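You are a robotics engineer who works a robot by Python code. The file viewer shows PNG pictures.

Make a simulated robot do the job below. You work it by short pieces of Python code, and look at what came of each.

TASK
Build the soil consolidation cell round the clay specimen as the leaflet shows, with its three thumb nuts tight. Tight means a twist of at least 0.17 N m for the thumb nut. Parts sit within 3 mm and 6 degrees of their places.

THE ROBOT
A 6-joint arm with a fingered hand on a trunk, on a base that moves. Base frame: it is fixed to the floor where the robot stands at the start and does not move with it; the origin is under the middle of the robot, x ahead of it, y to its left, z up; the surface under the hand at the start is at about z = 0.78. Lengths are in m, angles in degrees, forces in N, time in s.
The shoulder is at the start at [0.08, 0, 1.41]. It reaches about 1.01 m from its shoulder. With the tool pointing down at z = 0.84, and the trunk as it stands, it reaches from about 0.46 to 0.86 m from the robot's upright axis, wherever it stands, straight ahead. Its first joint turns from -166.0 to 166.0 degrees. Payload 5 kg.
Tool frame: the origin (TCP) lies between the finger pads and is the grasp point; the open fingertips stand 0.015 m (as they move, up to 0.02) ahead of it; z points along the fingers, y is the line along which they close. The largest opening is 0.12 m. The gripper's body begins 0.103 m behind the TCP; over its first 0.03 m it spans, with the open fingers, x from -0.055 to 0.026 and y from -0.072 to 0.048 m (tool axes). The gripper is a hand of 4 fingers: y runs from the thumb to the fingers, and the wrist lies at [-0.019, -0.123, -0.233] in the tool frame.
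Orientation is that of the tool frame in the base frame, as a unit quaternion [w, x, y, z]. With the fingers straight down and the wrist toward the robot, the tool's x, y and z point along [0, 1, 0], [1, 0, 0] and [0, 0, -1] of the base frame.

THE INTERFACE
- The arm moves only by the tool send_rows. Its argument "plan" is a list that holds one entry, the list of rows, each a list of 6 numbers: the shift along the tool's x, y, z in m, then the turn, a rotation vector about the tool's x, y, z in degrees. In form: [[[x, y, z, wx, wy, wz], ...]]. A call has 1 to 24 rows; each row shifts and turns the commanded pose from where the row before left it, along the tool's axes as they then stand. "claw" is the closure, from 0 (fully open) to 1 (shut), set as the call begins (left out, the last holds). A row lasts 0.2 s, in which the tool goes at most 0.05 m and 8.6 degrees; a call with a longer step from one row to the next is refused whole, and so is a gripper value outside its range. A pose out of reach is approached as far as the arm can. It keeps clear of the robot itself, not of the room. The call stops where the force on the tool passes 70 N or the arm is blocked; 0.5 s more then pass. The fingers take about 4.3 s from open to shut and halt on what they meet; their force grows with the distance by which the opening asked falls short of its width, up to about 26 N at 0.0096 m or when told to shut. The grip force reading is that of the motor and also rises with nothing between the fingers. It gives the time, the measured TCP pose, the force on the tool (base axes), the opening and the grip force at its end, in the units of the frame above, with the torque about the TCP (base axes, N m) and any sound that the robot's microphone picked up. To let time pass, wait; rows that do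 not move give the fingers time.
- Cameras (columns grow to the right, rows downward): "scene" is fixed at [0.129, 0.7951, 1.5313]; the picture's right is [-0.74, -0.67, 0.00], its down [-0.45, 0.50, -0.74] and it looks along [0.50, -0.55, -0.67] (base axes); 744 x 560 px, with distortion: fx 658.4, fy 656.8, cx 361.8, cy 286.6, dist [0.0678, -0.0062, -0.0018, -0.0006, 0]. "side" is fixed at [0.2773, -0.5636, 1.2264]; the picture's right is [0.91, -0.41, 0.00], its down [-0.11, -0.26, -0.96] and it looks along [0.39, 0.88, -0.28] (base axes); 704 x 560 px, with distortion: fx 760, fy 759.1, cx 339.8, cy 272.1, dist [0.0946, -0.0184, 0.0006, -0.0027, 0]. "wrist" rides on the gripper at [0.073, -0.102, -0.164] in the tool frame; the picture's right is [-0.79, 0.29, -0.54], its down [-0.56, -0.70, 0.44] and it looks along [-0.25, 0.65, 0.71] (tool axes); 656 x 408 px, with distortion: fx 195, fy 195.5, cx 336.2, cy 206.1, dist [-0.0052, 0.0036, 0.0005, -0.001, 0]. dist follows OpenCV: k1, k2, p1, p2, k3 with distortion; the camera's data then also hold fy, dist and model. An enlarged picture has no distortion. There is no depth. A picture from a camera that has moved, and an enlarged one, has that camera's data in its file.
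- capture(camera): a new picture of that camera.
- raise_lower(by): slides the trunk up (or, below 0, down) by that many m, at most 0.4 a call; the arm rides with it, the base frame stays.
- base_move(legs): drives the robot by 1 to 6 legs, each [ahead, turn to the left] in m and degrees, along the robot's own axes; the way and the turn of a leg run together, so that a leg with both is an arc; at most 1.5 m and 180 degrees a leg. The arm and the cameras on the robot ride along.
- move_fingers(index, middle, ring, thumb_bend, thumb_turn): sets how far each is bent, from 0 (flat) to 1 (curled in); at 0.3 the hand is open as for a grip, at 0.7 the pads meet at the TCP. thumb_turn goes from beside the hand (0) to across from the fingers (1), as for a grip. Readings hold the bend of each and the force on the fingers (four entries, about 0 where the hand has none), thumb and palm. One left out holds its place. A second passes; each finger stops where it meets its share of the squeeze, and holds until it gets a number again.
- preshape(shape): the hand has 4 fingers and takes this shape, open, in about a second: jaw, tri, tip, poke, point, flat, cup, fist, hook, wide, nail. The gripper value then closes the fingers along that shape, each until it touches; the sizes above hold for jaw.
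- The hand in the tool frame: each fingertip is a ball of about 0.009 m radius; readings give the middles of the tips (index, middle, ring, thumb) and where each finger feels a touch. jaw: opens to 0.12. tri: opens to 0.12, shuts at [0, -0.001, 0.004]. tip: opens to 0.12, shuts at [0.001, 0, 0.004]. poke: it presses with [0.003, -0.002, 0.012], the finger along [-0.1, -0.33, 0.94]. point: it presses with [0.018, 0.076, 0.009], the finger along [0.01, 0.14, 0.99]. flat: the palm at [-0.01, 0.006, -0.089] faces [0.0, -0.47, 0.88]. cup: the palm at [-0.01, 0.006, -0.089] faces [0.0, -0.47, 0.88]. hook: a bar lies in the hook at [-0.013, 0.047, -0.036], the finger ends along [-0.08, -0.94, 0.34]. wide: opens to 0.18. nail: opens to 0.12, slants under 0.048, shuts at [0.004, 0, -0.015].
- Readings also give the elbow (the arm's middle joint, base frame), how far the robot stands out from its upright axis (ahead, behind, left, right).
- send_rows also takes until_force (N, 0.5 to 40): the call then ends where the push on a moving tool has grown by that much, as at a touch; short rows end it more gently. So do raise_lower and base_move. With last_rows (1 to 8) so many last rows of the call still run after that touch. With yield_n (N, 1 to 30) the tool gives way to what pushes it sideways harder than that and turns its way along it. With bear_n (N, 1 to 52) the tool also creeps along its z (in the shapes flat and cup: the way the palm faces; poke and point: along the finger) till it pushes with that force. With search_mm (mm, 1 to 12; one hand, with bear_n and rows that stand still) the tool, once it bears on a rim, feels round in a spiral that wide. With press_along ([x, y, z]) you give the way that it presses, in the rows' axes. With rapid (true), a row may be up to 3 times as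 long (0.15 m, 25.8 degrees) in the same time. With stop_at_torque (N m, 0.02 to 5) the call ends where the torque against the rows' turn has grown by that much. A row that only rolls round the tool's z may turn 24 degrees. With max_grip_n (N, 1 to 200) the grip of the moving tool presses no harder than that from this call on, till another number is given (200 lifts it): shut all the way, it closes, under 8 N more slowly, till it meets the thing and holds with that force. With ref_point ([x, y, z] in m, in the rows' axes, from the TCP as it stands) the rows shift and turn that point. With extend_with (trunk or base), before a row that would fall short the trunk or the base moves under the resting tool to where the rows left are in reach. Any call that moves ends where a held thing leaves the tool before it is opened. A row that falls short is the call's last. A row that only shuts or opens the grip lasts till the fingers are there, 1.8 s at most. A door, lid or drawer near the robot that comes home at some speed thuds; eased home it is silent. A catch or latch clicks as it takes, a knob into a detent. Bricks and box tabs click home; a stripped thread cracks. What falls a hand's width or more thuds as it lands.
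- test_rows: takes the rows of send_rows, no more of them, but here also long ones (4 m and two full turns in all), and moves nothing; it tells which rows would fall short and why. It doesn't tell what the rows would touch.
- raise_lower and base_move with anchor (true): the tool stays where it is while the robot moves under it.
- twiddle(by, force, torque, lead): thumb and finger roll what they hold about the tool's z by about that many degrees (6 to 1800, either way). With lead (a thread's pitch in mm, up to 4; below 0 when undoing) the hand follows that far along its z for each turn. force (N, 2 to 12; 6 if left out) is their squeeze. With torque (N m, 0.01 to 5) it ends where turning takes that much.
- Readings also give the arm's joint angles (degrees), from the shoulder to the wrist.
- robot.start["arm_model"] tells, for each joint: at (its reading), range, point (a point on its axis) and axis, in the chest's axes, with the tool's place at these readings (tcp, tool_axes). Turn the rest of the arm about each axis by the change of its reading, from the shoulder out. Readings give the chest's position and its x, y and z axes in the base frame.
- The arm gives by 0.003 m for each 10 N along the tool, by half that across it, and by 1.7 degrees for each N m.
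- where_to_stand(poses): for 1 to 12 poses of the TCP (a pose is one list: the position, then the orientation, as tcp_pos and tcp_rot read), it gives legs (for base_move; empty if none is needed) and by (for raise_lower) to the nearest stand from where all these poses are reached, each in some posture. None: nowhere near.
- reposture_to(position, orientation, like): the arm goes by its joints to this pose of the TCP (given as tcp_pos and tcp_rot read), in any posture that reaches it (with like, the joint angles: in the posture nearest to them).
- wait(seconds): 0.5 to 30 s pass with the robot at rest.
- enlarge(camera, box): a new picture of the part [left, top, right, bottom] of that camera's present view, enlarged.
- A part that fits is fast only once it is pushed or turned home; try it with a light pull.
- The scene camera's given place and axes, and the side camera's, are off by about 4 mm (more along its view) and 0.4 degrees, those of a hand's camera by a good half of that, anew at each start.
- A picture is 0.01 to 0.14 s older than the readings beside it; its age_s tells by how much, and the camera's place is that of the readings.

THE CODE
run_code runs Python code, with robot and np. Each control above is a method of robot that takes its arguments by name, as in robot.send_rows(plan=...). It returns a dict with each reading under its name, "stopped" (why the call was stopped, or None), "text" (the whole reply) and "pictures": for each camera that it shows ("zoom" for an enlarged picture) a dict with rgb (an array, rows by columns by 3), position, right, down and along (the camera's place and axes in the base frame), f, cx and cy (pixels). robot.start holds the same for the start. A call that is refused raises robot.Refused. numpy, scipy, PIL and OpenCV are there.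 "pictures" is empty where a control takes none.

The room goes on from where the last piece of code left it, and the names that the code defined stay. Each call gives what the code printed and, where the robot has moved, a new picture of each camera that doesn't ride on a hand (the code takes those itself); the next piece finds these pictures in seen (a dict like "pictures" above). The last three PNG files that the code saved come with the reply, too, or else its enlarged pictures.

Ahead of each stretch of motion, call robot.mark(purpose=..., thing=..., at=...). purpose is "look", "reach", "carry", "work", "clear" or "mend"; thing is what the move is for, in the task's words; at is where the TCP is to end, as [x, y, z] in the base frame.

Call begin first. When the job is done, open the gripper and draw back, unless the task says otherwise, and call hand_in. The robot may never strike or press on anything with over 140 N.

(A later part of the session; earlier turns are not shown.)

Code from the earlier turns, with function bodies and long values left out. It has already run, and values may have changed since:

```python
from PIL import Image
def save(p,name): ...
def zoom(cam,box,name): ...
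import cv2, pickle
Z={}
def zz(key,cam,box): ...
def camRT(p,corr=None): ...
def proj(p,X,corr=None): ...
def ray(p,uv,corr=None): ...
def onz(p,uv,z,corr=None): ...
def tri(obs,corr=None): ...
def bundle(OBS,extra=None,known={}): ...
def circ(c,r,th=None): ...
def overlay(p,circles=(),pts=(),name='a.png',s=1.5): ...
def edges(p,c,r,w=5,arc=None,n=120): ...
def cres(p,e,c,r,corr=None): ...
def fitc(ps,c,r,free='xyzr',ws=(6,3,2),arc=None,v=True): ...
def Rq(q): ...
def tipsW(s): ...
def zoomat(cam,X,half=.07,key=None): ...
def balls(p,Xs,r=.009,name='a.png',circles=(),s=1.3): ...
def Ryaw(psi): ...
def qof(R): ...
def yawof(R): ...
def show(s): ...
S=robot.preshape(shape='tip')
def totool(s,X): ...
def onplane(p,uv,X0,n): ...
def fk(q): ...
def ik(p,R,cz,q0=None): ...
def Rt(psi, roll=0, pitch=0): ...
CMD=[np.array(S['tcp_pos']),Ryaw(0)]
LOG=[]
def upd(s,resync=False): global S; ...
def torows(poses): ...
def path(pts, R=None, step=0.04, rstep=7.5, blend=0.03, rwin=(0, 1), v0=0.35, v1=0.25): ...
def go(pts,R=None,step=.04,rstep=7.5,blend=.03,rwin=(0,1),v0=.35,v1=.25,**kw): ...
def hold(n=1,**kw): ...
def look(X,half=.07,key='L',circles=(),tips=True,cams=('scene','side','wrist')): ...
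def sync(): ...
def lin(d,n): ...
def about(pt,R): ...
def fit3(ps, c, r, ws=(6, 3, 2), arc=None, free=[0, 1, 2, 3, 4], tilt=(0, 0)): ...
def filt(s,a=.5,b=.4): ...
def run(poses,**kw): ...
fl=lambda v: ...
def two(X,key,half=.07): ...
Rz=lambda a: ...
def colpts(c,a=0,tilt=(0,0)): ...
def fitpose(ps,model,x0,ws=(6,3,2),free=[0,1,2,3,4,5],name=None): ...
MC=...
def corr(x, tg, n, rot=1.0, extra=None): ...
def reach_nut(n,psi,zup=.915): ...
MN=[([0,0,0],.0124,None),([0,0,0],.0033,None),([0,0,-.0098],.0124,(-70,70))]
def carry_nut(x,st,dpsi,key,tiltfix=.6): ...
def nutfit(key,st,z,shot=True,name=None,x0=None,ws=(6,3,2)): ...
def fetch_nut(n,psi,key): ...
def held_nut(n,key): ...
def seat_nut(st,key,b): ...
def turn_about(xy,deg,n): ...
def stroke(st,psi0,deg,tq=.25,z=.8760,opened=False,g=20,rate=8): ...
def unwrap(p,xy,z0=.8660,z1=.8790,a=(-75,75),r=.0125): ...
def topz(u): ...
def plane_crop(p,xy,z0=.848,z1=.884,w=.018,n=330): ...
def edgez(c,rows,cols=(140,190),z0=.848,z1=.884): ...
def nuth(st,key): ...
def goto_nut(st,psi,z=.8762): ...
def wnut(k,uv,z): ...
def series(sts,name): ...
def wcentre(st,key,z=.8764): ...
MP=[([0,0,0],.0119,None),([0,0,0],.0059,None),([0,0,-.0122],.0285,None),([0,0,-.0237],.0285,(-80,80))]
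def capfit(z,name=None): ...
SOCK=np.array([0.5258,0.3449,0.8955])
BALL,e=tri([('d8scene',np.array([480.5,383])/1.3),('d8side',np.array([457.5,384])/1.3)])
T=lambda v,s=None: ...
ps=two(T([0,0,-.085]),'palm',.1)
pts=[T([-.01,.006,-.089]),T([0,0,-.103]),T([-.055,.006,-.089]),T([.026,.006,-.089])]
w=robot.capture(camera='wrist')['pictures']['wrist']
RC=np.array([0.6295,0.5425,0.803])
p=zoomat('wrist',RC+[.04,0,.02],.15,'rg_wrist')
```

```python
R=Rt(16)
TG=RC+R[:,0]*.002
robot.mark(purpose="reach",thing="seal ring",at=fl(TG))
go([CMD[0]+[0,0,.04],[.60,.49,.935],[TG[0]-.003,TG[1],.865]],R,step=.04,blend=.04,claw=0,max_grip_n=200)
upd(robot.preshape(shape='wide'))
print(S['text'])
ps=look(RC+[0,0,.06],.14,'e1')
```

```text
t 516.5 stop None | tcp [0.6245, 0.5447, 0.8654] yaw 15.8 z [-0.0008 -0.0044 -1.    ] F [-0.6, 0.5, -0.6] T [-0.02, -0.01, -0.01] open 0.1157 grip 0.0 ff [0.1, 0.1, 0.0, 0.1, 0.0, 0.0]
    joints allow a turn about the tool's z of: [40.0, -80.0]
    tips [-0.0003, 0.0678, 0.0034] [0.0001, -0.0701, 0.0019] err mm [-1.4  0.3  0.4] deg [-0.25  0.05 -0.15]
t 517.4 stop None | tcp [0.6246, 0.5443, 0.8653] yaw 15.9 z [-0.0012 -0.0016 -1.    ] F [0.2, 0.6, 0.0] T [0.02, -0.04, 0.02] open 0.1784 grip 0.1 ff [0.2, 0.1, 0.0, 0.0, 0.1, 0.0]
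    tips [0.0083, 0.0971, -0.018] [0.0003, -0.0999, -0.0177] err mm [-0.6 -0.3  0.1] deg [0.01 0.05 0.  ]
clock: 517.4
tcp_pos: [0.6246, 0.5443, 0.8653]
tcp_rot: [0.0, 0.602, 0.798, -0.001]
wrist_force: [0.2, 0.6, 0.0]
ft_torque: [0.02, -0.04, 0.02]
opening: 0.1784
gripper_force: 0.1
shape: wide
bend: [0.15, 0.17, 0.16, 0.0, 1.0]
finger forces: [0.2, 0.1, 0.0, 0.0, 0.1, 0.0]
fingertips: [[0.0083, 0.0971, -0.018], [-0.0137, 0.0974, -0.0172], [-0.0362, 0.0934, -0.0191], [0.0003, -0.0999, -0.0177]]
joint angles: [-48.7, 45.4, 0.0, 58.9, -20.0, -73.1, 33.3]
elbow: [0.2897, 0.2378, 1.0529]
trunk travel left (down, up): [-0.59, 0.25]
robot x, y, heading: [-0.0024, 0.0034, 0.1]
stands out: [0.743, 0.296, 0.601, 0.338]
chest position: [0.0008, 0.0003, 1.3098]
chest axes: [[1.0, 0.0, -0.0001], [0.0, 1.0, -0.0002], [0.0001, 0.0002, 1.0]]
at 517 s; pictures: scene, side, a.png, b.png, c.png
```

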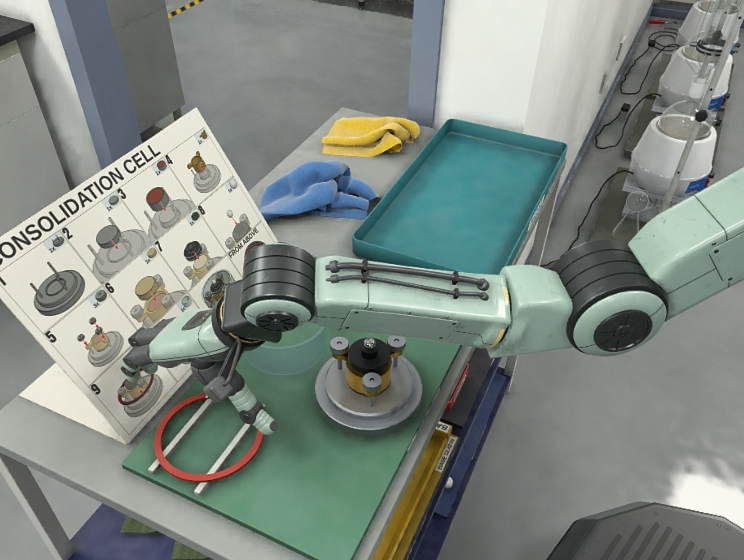

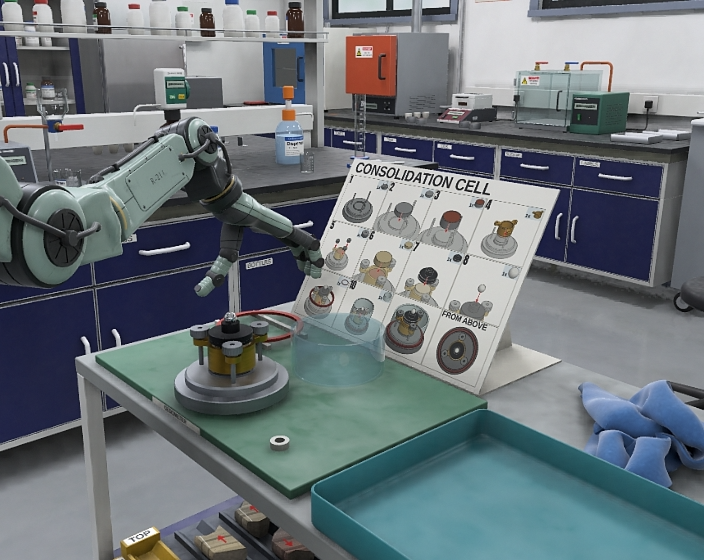

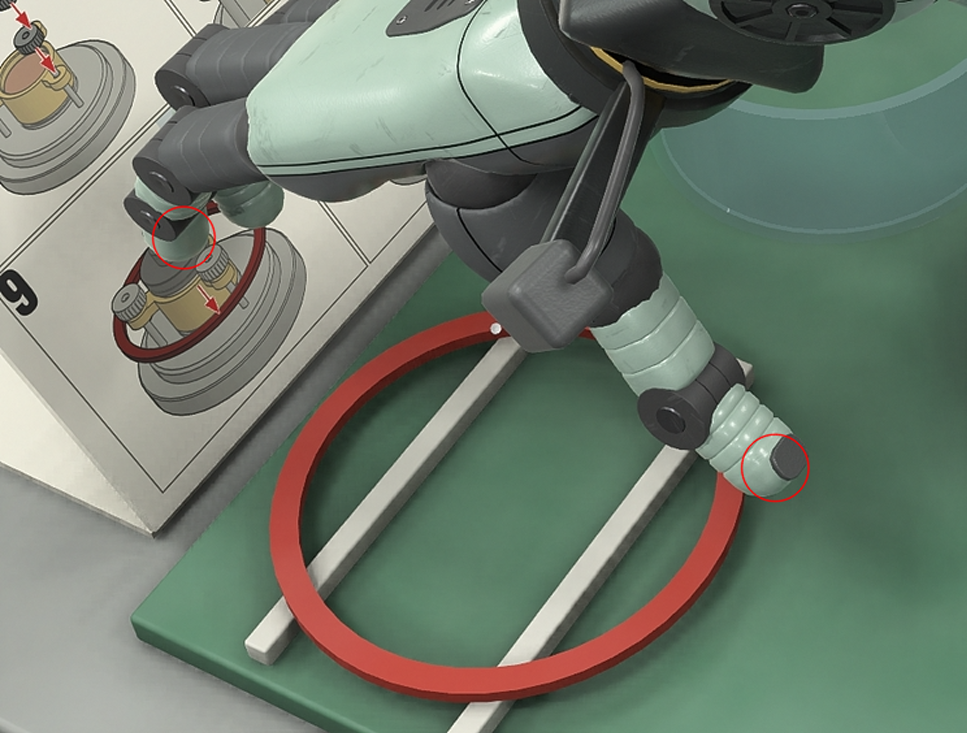

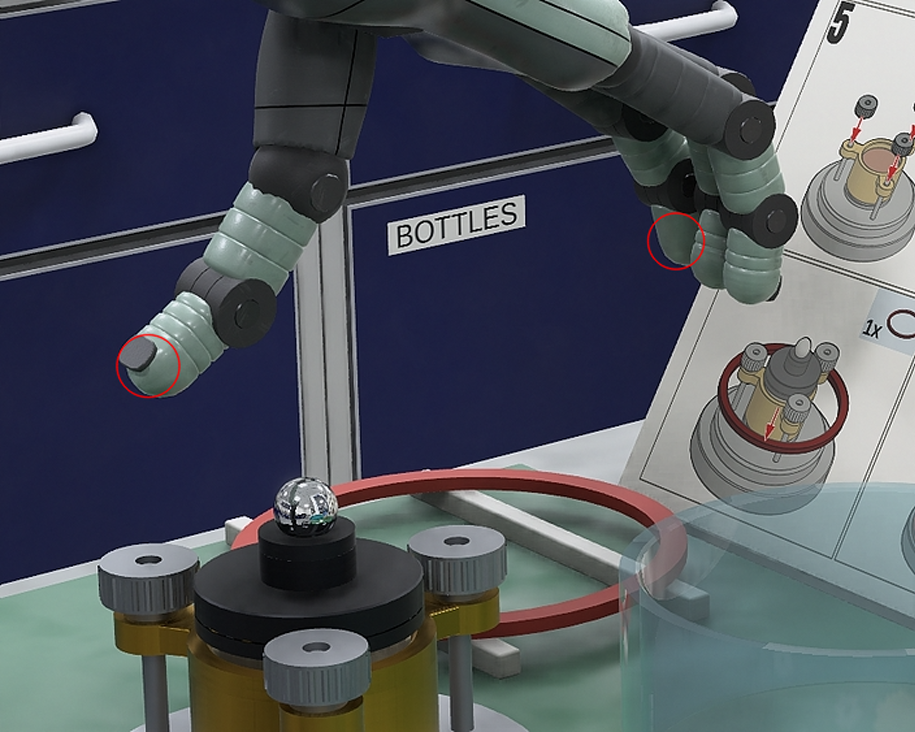

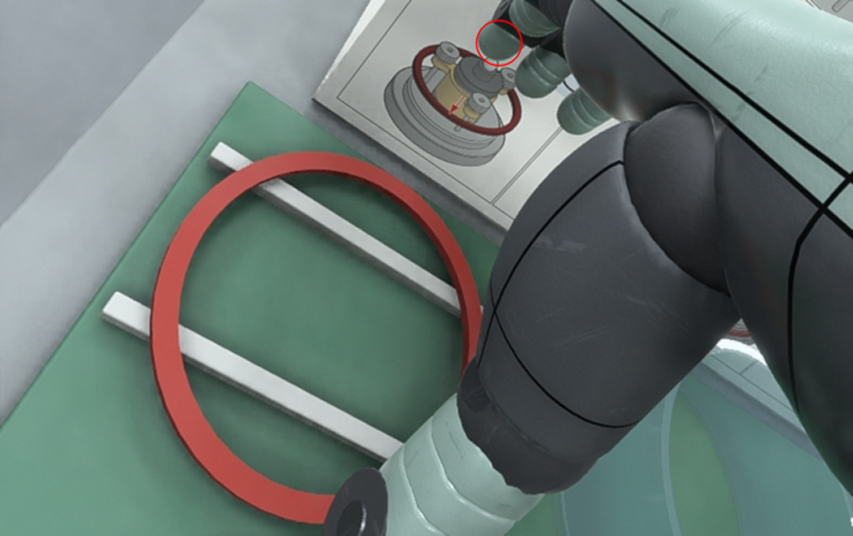

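```python
SP=LOG[-3]
print(SP['tcp_pos'],SP['shape'],SP['opening'])
def onx(key,uv,x,s,sc=1):
    t,d=ray(Z[key],np.array(uv)/sc,None);d=d[0];R=Rq(s['tcp_rot']);t=(t-s['tcp_pos'])@R;d=d@R
    return (t+d*(x-t[0])/d[0])*1000
ps=[zoomat('scene',T([0,-.05,-.05]),.08,'thscene'),zoomat('side',T([0,-.05,-.05]),.08,'thside'),zoomat('side',T([-.015,.06,-.055]),.08,'fiside')]
def grid(p,name,x=0,s=None,ys=np.arange(-.11,.111,.01),zs=np.arange(-.13,.021,.01),sc=1.5):
    im=cv2.resize(np.ascontiguousarray(p['rgb']),None,fx=sc,fy=sc,interpolation=cv2.INTER_CUBIC)
    for y in ys:
        for z in zs:
            u=(proj(p,T([x,y,z],s))[0]+.5)*sc-.5
            big=round(y*100)%5==0 and round(z*100)%5==0
            cv2.circle(im,tuple(np.round(u).astype(int)),3 if big else 1,(255,255,0) if big else (255,0,0),-1)
            if big: cv2.putText(im,'%d,%d'%(round(y*1000),round(z*1000)),tuple(np.round(u+[4,-4]).astype(int)),0,.45,(255,255,0),1,cv2.LINE_AA)
    Image.fromarray(im).save(name)
grid(ps[1],'a.png');grid(ps[2],'b.png',x=-.036);grid(Z['palmside'],'c.png',s=SP)
```

```text
[0.5264, 0.343, 0.9006] tip 0.0386
at 517 s; pictures: a.png, b.png, c.png
```

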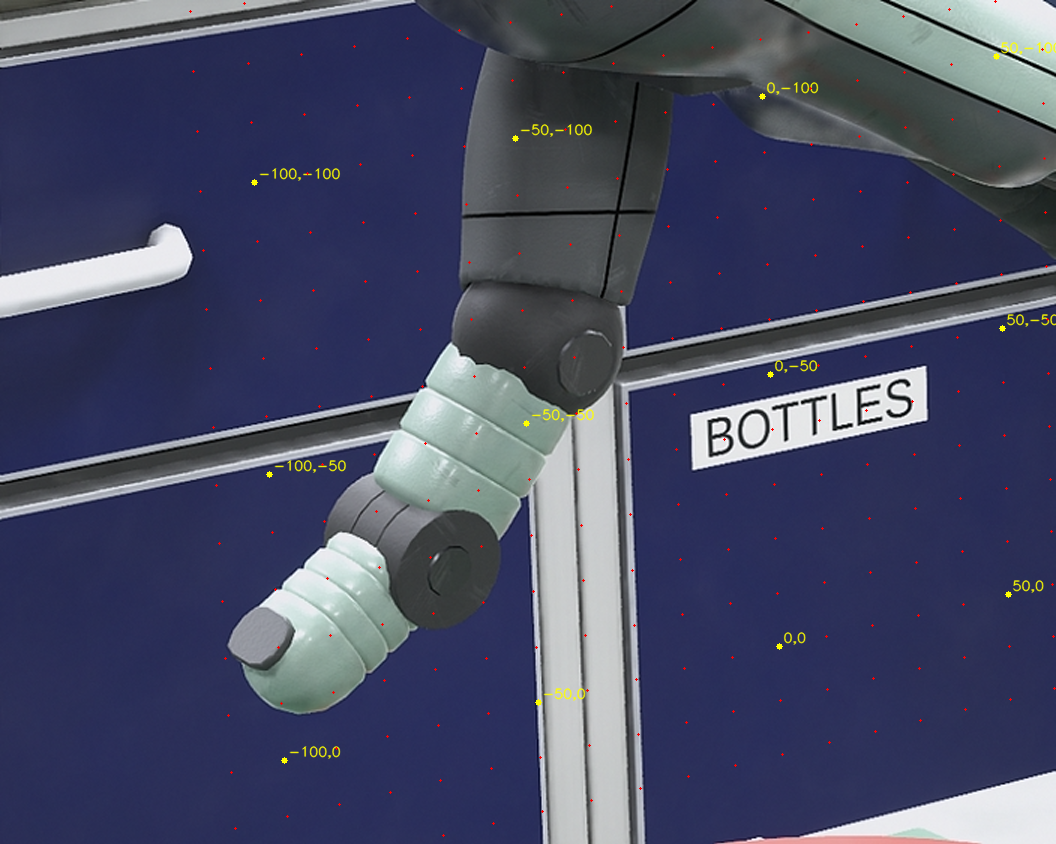

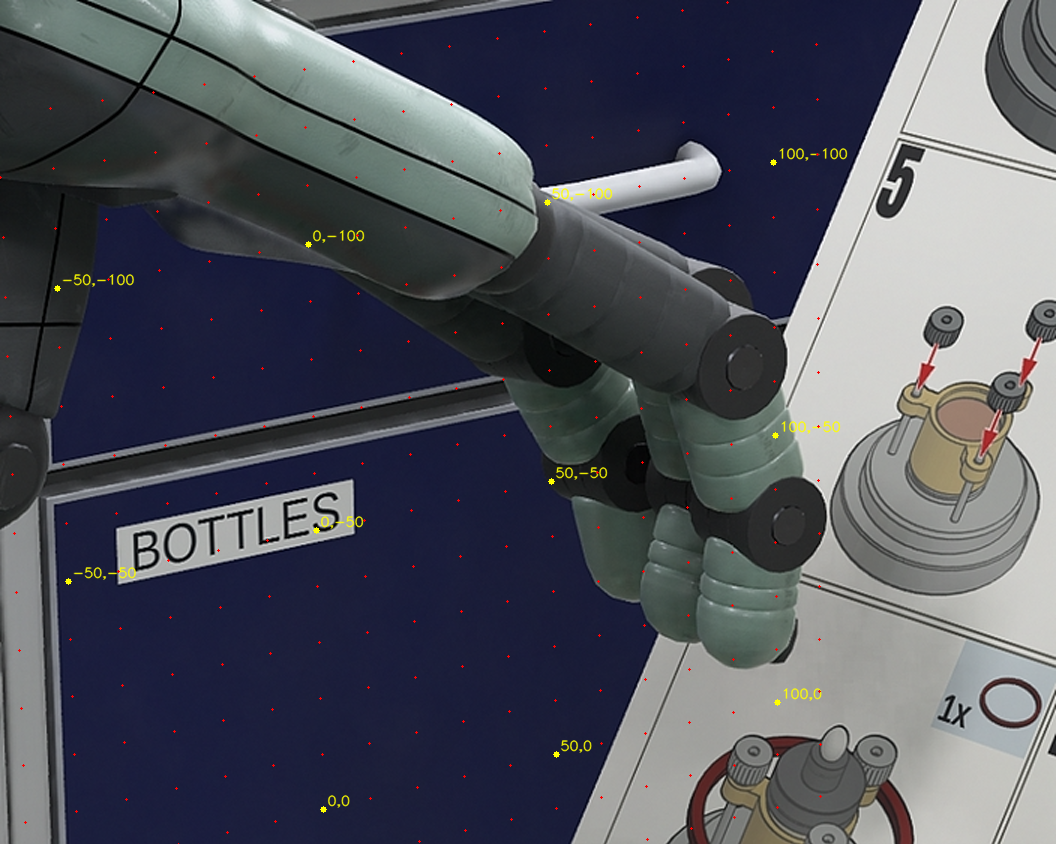

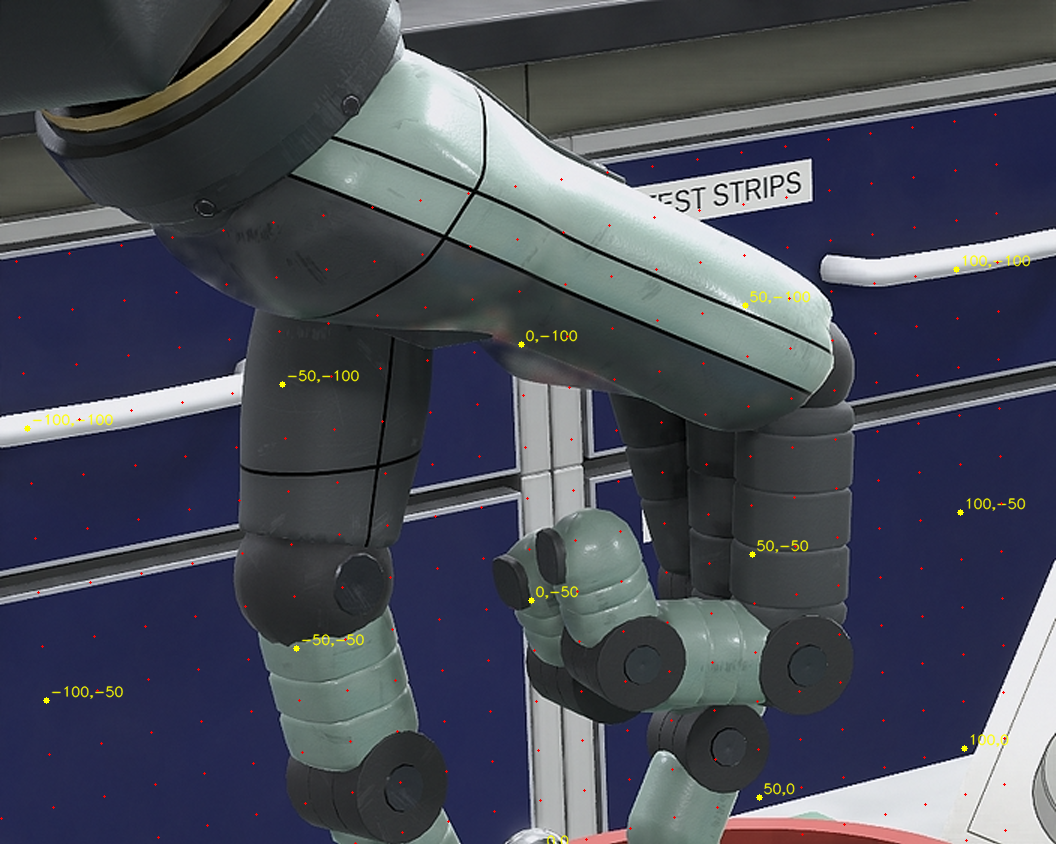

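```python
print('ring PIP wide',onx('fiside',(743,367),-.047,S,1.5),'DIP',onx('fiside',(788,524),-.047,S,1.5),'tip',onx('fiside',(745,618),-.036,S,1.5))
print('ring PIP curl',onx('palmside',(808,665),-.046,SP,1.5),'DIP',onx('palmside',(641,664),-.045,SP,1.5),'MCP',onx('palmside',(795,365),-.036,SP,1.5))
print('index PIP wide',onx('fiside',(565,340),-.003,S,1.5),'DIP',onx('fiside',(640,465),-.003,S,1.5))
print('thumb MCP',onx('thside',(586,362),-.0155,S,1.5),onx('thside',(538,340),0,S,1.5),'IP',onx('thside',(450,570),-.013,S,1.5),'tip',onx('thside',(302,652),0,S,1.5))
print('palm bulge -x edge',onx('fiside',(440,297),-.04,S,1.5),'+x edge',onx('fiside',(200,250),.012,S,1.5),onx('fiside',(160,215),.012,S,1.5),onx('fiside',(280,262),-.005,S,1.5))
print(MP,MN,MC)
print(Z['thside']['f'])
```

```text
ring PIP wide [-47.      84.281  -67.1415] DIP [-47.      94.1974 -36.7157] tip [-36.      92.9301 -17.0591]
ring PIP curl [-46.      31.7779 -41.971 ] DIP [-45.      -4.0462 -48.8901] MCP [-36.      37.2221 -96.9971]
index PIP wide [ -3.      78.1013 -64.6896] DIP [ -3.      94.7407 -38.5322]
thumb MCP [-15.5    -47.2521 -63.4674] [  0.     -46.9794 -64.1263] IP [-13.     -73.9335 -31.3298] tip [  0.     -95.4696 -18.0846]
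palm bulge -x edge [-40.      24.1493 -87.7403] +x edge [ 12.      10.1089 -88.7686] [ 12.       2.0329 -96.2098] [ -5.      15.3085 -88.895 ]
[([0, 0, 0], 0.0119, None), ([0, 0, 0], 0.0059, None), ([0, 0, -0.0122], 0.0285, None), ([0, 0, -0.0237], 0.0285, (-80, 80))] [([0, 0, 0], 0.0124, None), ([0, 0, 0], 0.0033, None), ([0, 0, -0.0098], 0.0124, (-70, 70))] [([0, 0, 0], 0.0311, None), ([0, 0, -0.0009], 0.0252, None), ([0, 0, -0.032], 0.031, (-70, 70)), (array([0.0433, 0.0127, 0.    ]), 0.0034, None), (array([-0.0326,  0.0311,  0.    ]), 0.0034, None), (array([-0.0106, -0.0438,  0.    ]), 0.0034, None), (array([0.0433, 0.0127, 0.    ]), 0.01, None), (array([-0.0326,  0.0311,  0.    ]), 0.01, None), (array([-0.0106, -0.0438,  0.    ]), 0.01, None)]
4554.2
at 517 s; pictures: none, as the robot has not moved
```

```python
def chain(p0,L,A):
    P_=[np.array(p0,float)]
    for l,a in zip(L,A): P_.append(P_[-1]+l*np.array([0,np.sin(np.radians(a)),np.cos(np.radians(a))]))
    return P_
def thumbch(a): return chain([0,-47,-64],[42,25,4.3],[-a]+[-(a+23*(a-9)/30)]*2)
def finch(t,x,mode):
    A0=np.array([56.6,21,3.]);A1=np.array([17.6,17.6,17.6]) if mode==0 else np.array([2,-28,-45.])
    return chain([x,38 if x>-30 else 35,-97],[56,31,19],A0+(A1-A0)*t)
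def seg(a,b,ra,rb,nm,n=10): return [(a+(b-a)*u,ra+(rb-ra)*u,nm) for u in np.linspace(0,1,n)]
def handsph(a,ts,mode):
    th=thumbch(a);o=seg(np.array([0,-41,-100.]),th[0],18,16,'meta')+seg(th[0],th[1],15,13,'thp')+seg(th[1],th[2],13,11.5,'thd')
    for x,t,nm in zip((8,-14,-36),ts,('idx','mid','rng')):
        f=finch(t,x,mode);o+=seg(f[0],f[1],11.5,11.5,nm)+seg(f[1],f[2],11,11,nm+'2')
    o+=seg(np.array([12,20,-104.]),np.array([-40,26,-102.]),17,15,'bulge',14)+seg(np.array([10,0,-118.]),np.array([-40,0,-118.]),16,16,'palm')
    return o
def sdcyl(P_,c,r,z0,z1):
    d=np.stack([np.linalg.norm(P_[:,:2]-c,axis=1)-r,np.maximum(z0-P_[:,2],P_[:,2]-z1)],1)
    return np.linalg.norm(np.maximum(d,0),axis=1)+np.minimum(d.max(1),0)
def cellsd(P_):
    D={'ball':np.linalg.norm(P_-[0,0,895.8],axis=1)-8,'boss':sdcyl(P_,[0,0],12,870,890.4),'cap':sdcyl(P_,[0,0],28.5,850,878.2),'collar':sdcyl(P_,[0,0],31.1,825,862.3)}
    for n,a in zip('ABC',(16.3,136.3,256.3)): D['nut'+n]=sdcyl(P_,45*np.array([np.cos(np.radians(a)),np.sin(np.radians(a))]),12.6,856,876.6)
    return D
def clear(sp,Rw,cT,zc):
    P_=(np.array([s[0] for s in sp])-cT)@Rw.T+[0,0,zc];r=np.array([s[1] for s in sp]);D=cellsd(P_)
    o=sorted([(round(float((d-r).min()),1),k,sp[int(np.argmin(d-r))][2]) for k,d in D.items()]);return o
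from scipy.optimize import brentq
for mode in (0,1):
  for a in (12,16.5,20,23):
    tt=thumbch(a)[3]
    try: t=brentq(lambda t:np.linalg.norm((finch(t,8,mode)[3]-tt)[1:])-159.5,-.1,1)
    except Exception as e: print(mode,a,e);continue
    ft=finch(t,8,mode)[3];cT=(ft+tt)/2;cT[0]=-1.5;cT[1]+=.5;sl=np.degrees(np.arctan2(tt[2]-ft[2],ft[1]-tt[1]))
    sp=handsph(a,(t,t,t+(.1 if mode==0 else .04)),mode)
    print('mode',mode,'thumb',tt.round(1),'finger',ft.round(1),'slope',sl.round(1))
    for h in (0,6,12):
        best=max([(clear(sp,Rt(ps_,0,sl),cT,815+h)[:3],ps_) for ps_ in range(-20,60,3)],key=lambda q:(q[0][0][0],q[0][1][0],q[0][2][0]))
        print('   h',h,best)
print(Rt(0,0,5)@np.array([0,159,-13.9]))
```

```text
mode 0 thumb [  0.  -63.    5.5] finger [  8.   95.2 -15.4] slope 7.5
   h 0 ([(-1.5, 'nutA', 'idx'), (-1.3, 'nutB', 'meta'), (-0.5, 'ball', 'bulge')], -14)
   h 6 ([(1.4, 'nutB', 'thp'), (2.5, 'nutA', 'idx'), (3.9, 'ball', 'bulge')], -14)
   h 12 ([(4.8, 'nutA', 'idx'), (5.3, 'nutB', 'thp'), (8.8, 'ball', 'bulge')], -11)
mode 0 thumb [  0.  -70.    3.4] finger [ 8.  89.1 -7.8] slope 4.0
   h 0 ([(-3.0, 'nutA', 'idx'), (-0.9, 'nutB', 'meta'), (2.3, 'ball', 'bulge')], -11)
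   h 6 ([(-0.0, 'nutA', 'idx'), (1.7, 'nutB', 'meta'), (7.0, 'ball', 'bulge')], -11)
   h 12 ([(3.3, 'nutA', 'idx'), (3.4, 'nutB', 'thp'), (12.0, 'ball', 'bulge')], -11)
mode 0 thumb [  0.  -75.3   1.2] finger [ 8.  84.1 -3.3] slope 1.6
   h 0 ([(-3.8, 'nutA', 'idx'), (-2.4, 'nutB', 'meta'), (4.2, 'ball', 'bulge')], -11)
   h 6 ([(-0.8, 'nutA', 'idx'), (-0.1, 'nutB', 'meta'), (6.8, 'cap', 'meta')], -11)
   h 12 ([(1.7, 'nutB', 'thp'), (2.2, 'nutA', 'idx'), (9.3, 'cap', 'meta')], -11)
mode 0 thumb [  0.  -79.7  -1. ] finger [ 8.  79.8 -0.4] slope -0.2
   h 0 ([(-4.5, 'nutA', 'idx'), (-3.6, 'nutB', 'meta'), (2.9, 'cap', 'meta')], -11)
   h 6 ([(-1.9, 'nutA', 'idx'), (-1.6, 'nutB', 'meta'), (4.2, 'cap', 'meta')], -11)
   h 12 ([(0.2, 'nutB', 'thp'), (0.9, 'nutA', 'idx'), (6.7, 'cap', 'meta')], -11)
mode 1 thumb [  0.  -63.    5.5] finger [  8.   95.  -16.8] slope 8.0
   h 0 ([(-1.7, 'nutB', 'meta'), (-0.7, 'nutA', 'idx'), (-0.4, 'ball', 'bulge')], -14)
   h 6 ([(1.6, 'nutA', 'idx'), (3.2, 'nutB', 'thp'), (3.8, 'ball', 'bulge')], -11)
   h 12 ([(4.9, 'nutB', 'thp'), (5.5, 'nutA', 'idx'), (8.6, 'ball', 'bulge')], -11)
mode 1 thumb [  0.  -70.    3.4] finger [  8.   88.7 -12.5] slope 5.7
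   h 0 ([(-1.9, 'nutA', 'rng'), (1.0, 'nutC', 'meta'), (2.5, 'ball', 'bulge')], 43)
   h 6 ([(2.1, 'nutA', 'idx'), (2.4, 'nutB', 'meta'), (6.5, 'ball', 'bulge')], -8)
   h 12 ([(5.2, 'nutA', 'mid'), (7.2, 'nutC', 'thp'), (10.0, 'cap', 'meta')], 40)
mode 1 thumb [  0.  -75.3   1.2] finger [ 8.  83.8 -9.6] slope 3.9
   h 0 ([(-0.7, 'nutA', 'rng'), (-0.5, 'nutC', 'meta'), (2.3, 'cap', 'meta')], 43)
   h 6 ([(2.5, 'nutA', 'mid'), (3.3, 'nutC', 'meta'), (4.0, 'cap', 'meta')], 40)
   h 12 ([(5.6, 'nutA', 'mid'), (6.5, 'cap', 'meta'), (7.7, 'nutC', 'thp')], 37)
mode 1 thumb [  0.  -79.7  -1. ] finger [ 8.  79.7 -7.5] slope 2.3
   h 0 ([(-0.5, 'nutA', 'mid'), (-0.3, 'cap', 'meta'), (0.9, 'nutC', 'meta')], 40)
   h 6 ([(1.1, 'cap', 'meta'), (2.5, 'nutA', 'mid'), (4.0, 'nutC', 'meta')], 37)
   h 12 ([(3.6, 'cap', 'meta'), (6.4, 'nutC', 'thp'), (6.6, 'nutA', 'mid')], 37)
[159.6064   0.      -0.0107]
at 517 s; pictures: none, as the robot has not moved
```

```python
R=Rt(16,0,4.5)
cT=np.array([-.0015,.005,-.004])
tg=RC-R@cT
go([tg+[0,0,.022]],R,step=.015,claw=.08,max_grip_n=6)
print(S['fingertips'],S['bend'])
ps=look(RC+[0,0,.04],.13,'e2')
p=zoomat('side',T([-.015,.06,-.055]),.08,'fiside2');grid(p,'b.png',x=-.036)
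```

```text
t 518.8 stop None | tcp [0.6242, 0.5424, 0.8212] yaw 15.9 z [-0.0796 -0.0225 -0.9966] F [-0.6, 0.0, 0.4] T [-0.02, 0.01, 0.05] open 0.1649 grip 0.1 ff [0.0, 0.0, 0.1, 0.0, 0.0, 0.0]
    joints allow a turn about the tool's z of: [30.0, -60.0]
    tips [0.0072, 0.0921, -0.0124] [-0.0003, -0.093, -0.0117] err mm [ 0.2 -0.1 -0.2] deg [-0.06  0.24 -0.13]
[[0.0072, 0.0921, -0.0124], [-0.0138, 0.0914, -0.0115], [-0.0351, 0.0931, -0.0159], [-0.0003, -0.093, -0.0117]] [0.19, 0.2, 0.17, 0.0, 1.0]
at 519 s; pictures: scene, side, a.png, c.png, b.png
```

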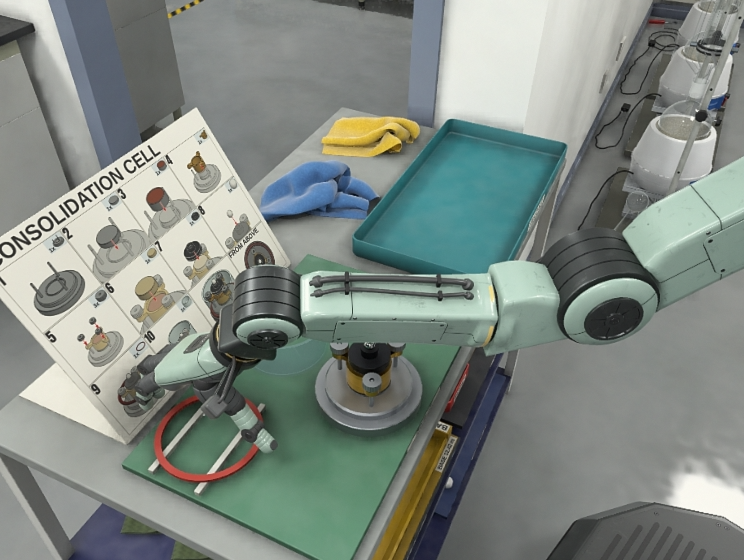

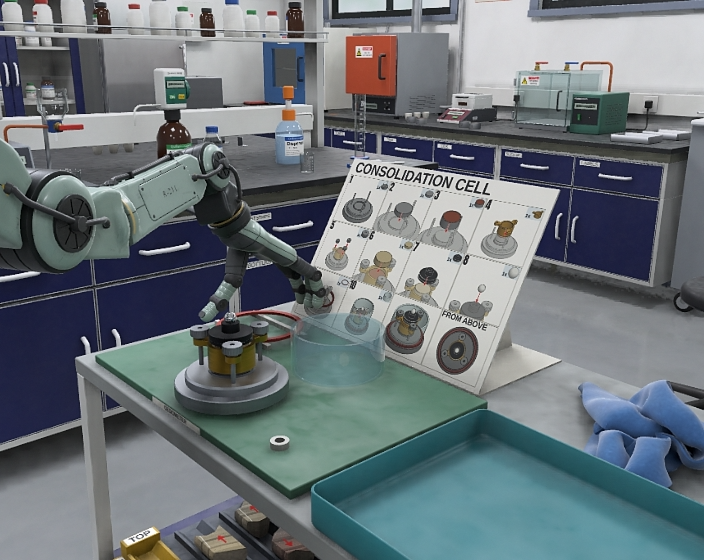

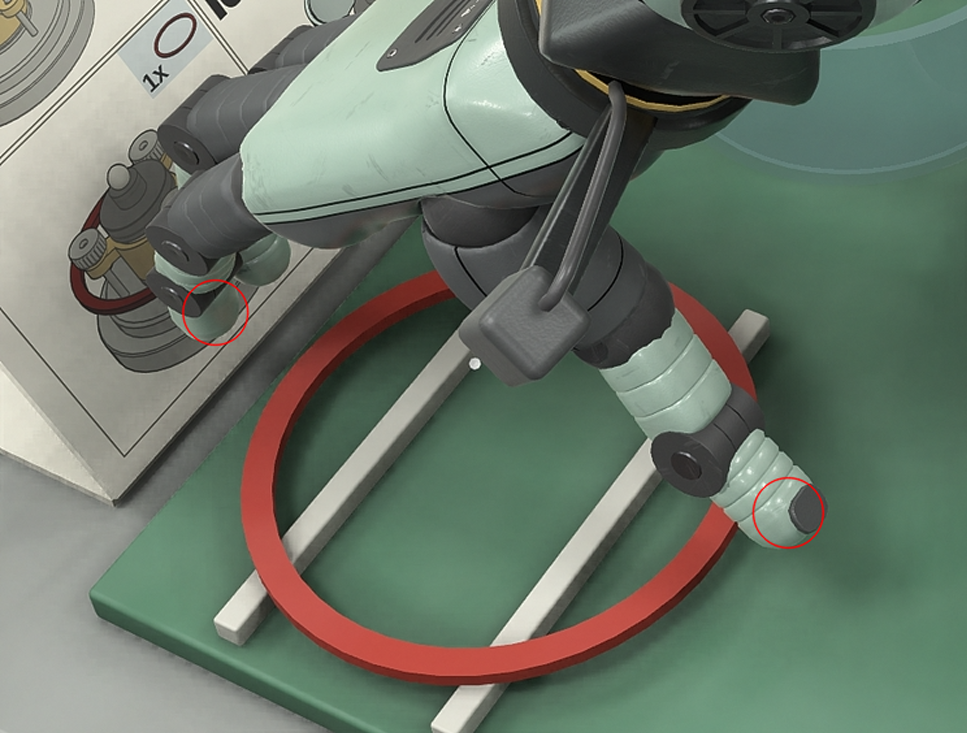

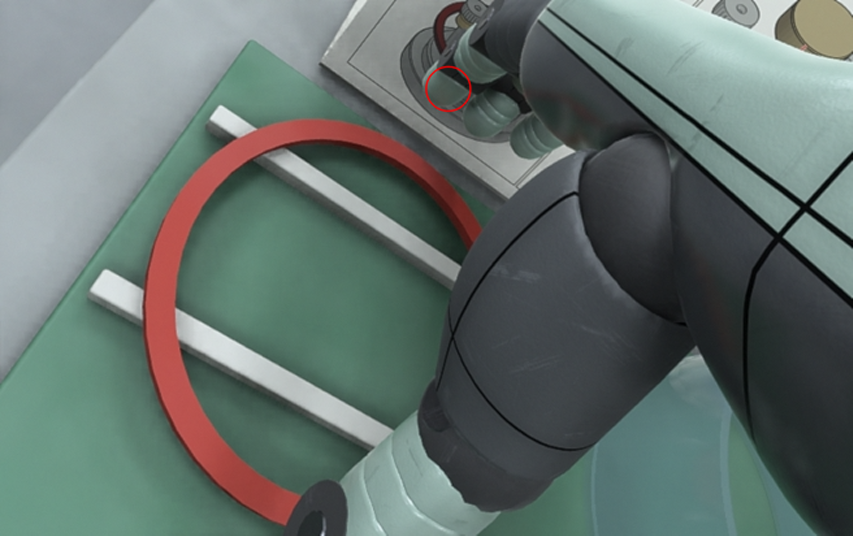

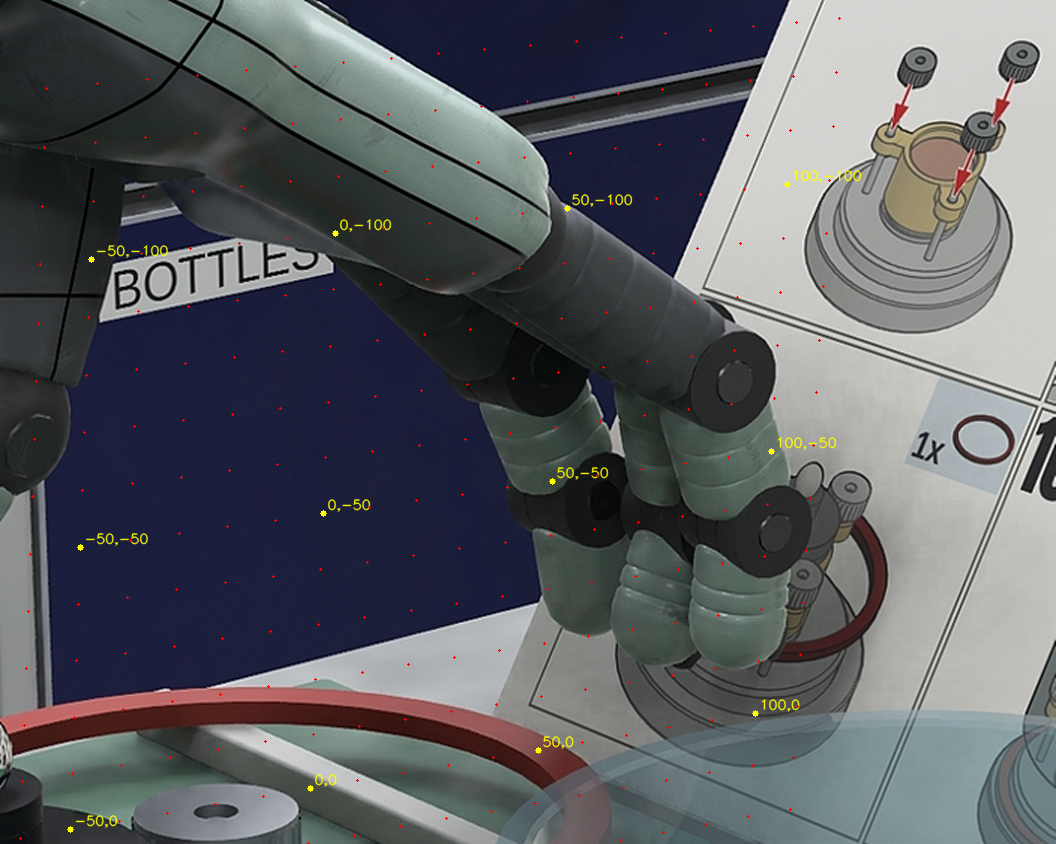

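```python
R=Rt(16,0,5.4)
cT=np.array([-.0018,.012,-.0049])
tg=RC+[0,0,.001]-R@cT
print(tg)
go([tg],R,step=.007,until_force=3)
print(tipsW(S),totool(S,RC))
ps=look(RC+[0,0,.015],.11,'e3')
```

```text
[0.6171 0.5408 0.8003]
t 520.4 stop None | tcp [0.6176, 0.5418, 0.7999] yaw 16.4 z [-0.0851 -0.0236 -0.9961] F [-0.3, -0.7, 0.5] T [-0.03, -0.03, 0.01] open 0.1648 grip 0.1 ff [0.0, 0.1, 0.1, 0.0, 0.0, 0.0]
    joints allow a turn about the tool's z of: [20.0, -60.0]
    tips [0.0072, 0.0921, -0.0124] [-0.0003, -0.093, -0.0117] err mm [ 0.5  1.  -0.4] deg [ 0.16 -0.3   0.35]
[[0.7047 0.5748 0.8041]
 [0.7098 0.5545 0.8033]
 [0.7178 0.5346 0.8075]
 [0.5298 0.5157 0.8198]] [-0.0027  0.0113 -0.0041]
at 520 s; pictures: scene, side, a.png, b.png, c.png
```

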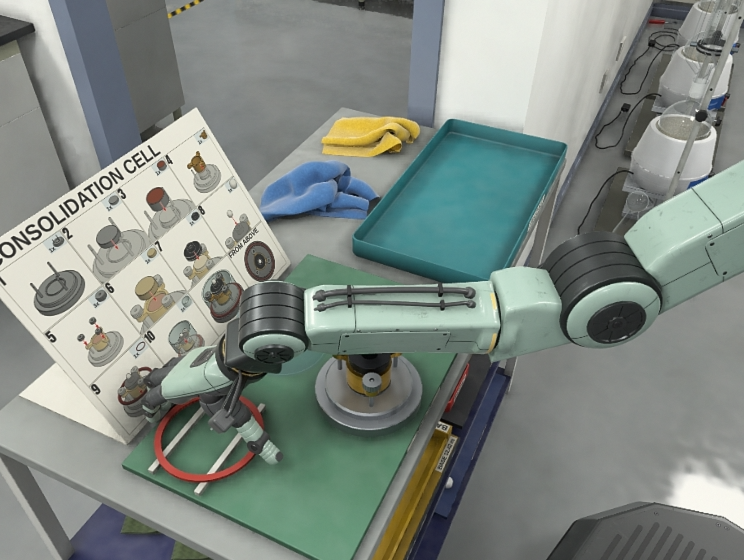

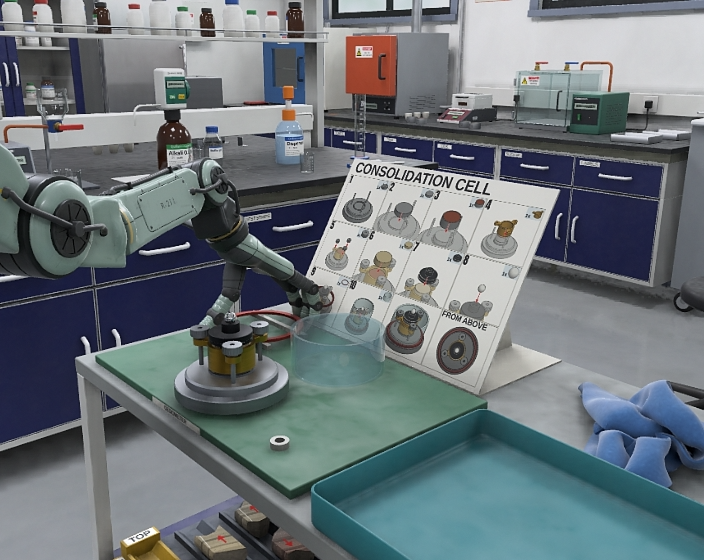

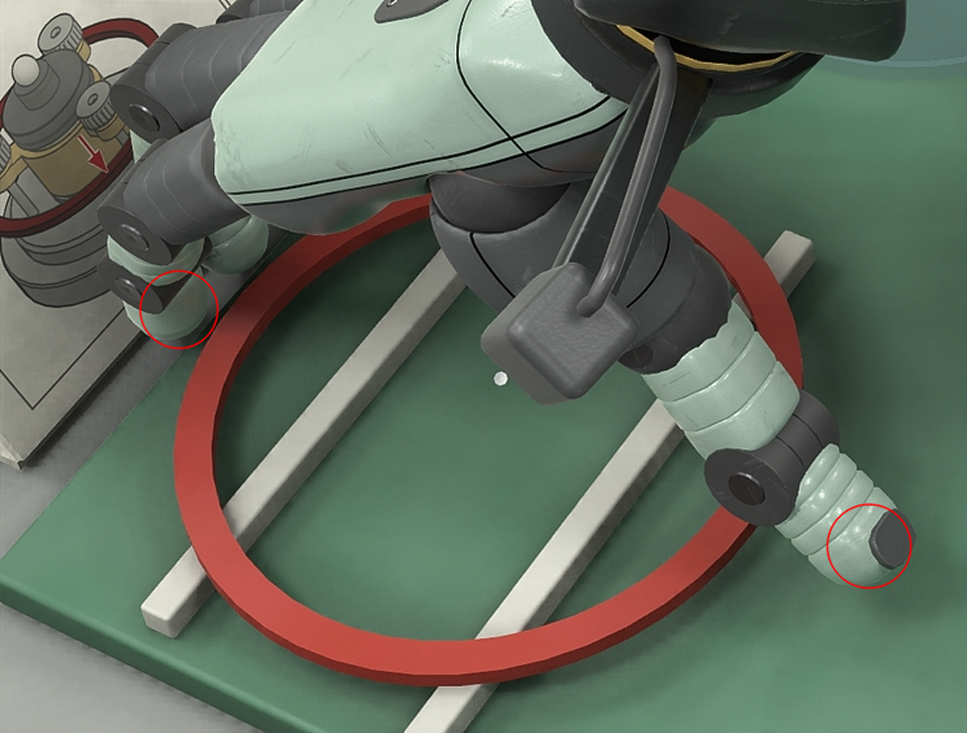

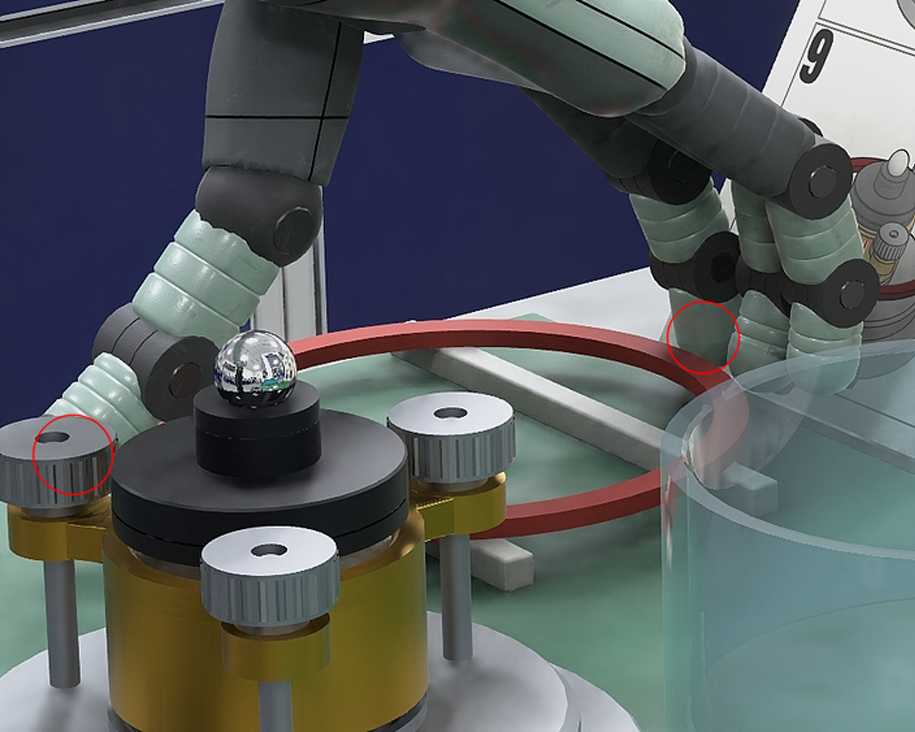

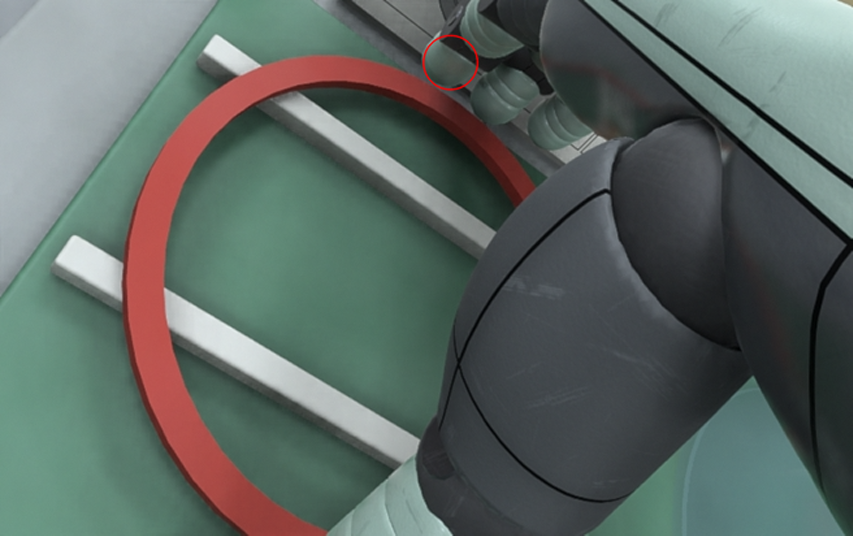

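```python
MR=[([0,0,.0025],.0701,None),([0,0,.0025],.0618,None)]
xw=fitpose(['e3wrist'],MR,np.r_[RC,0,0,0],ws=(10,5,3,2),free=[0,1,2]);print('wrist: ring in tool',totool(S,xw[:3]))
xs=fitpose(['e3scene','e3side'],MR,np.r_[RC,0,0,0],ws=(4,2),free=[0,1,2]);print('fixed: ring in tool',totool(S,xs[:3]))
X=tipsW(S)[:2].mean(0)
for cam,n in zip(('scene','side','wrist'),('a.png','b.png','c.png')):
    p=zoomat(cam,X,.03,'e4'+cam);balls(p,tipsW(S)[:3],name=n,circles=[(RC+[0,0,.0025],.0701)])
```

```text
pose [0.6266 0.543  0.8027] rot [0. 0. 0.] n 190 inl 0.97
wrist: ring in tool [-0.0014  0.0087 -0.0035]
pose [0.6295 0.5425 0.803 ] rot [0. 0. 0.] n 447 inl 0.74
fixed: ring in tool [-0.0027  0.0113 -0.0041]
at 520 s; pictures: a.png, b.png, c.png
```

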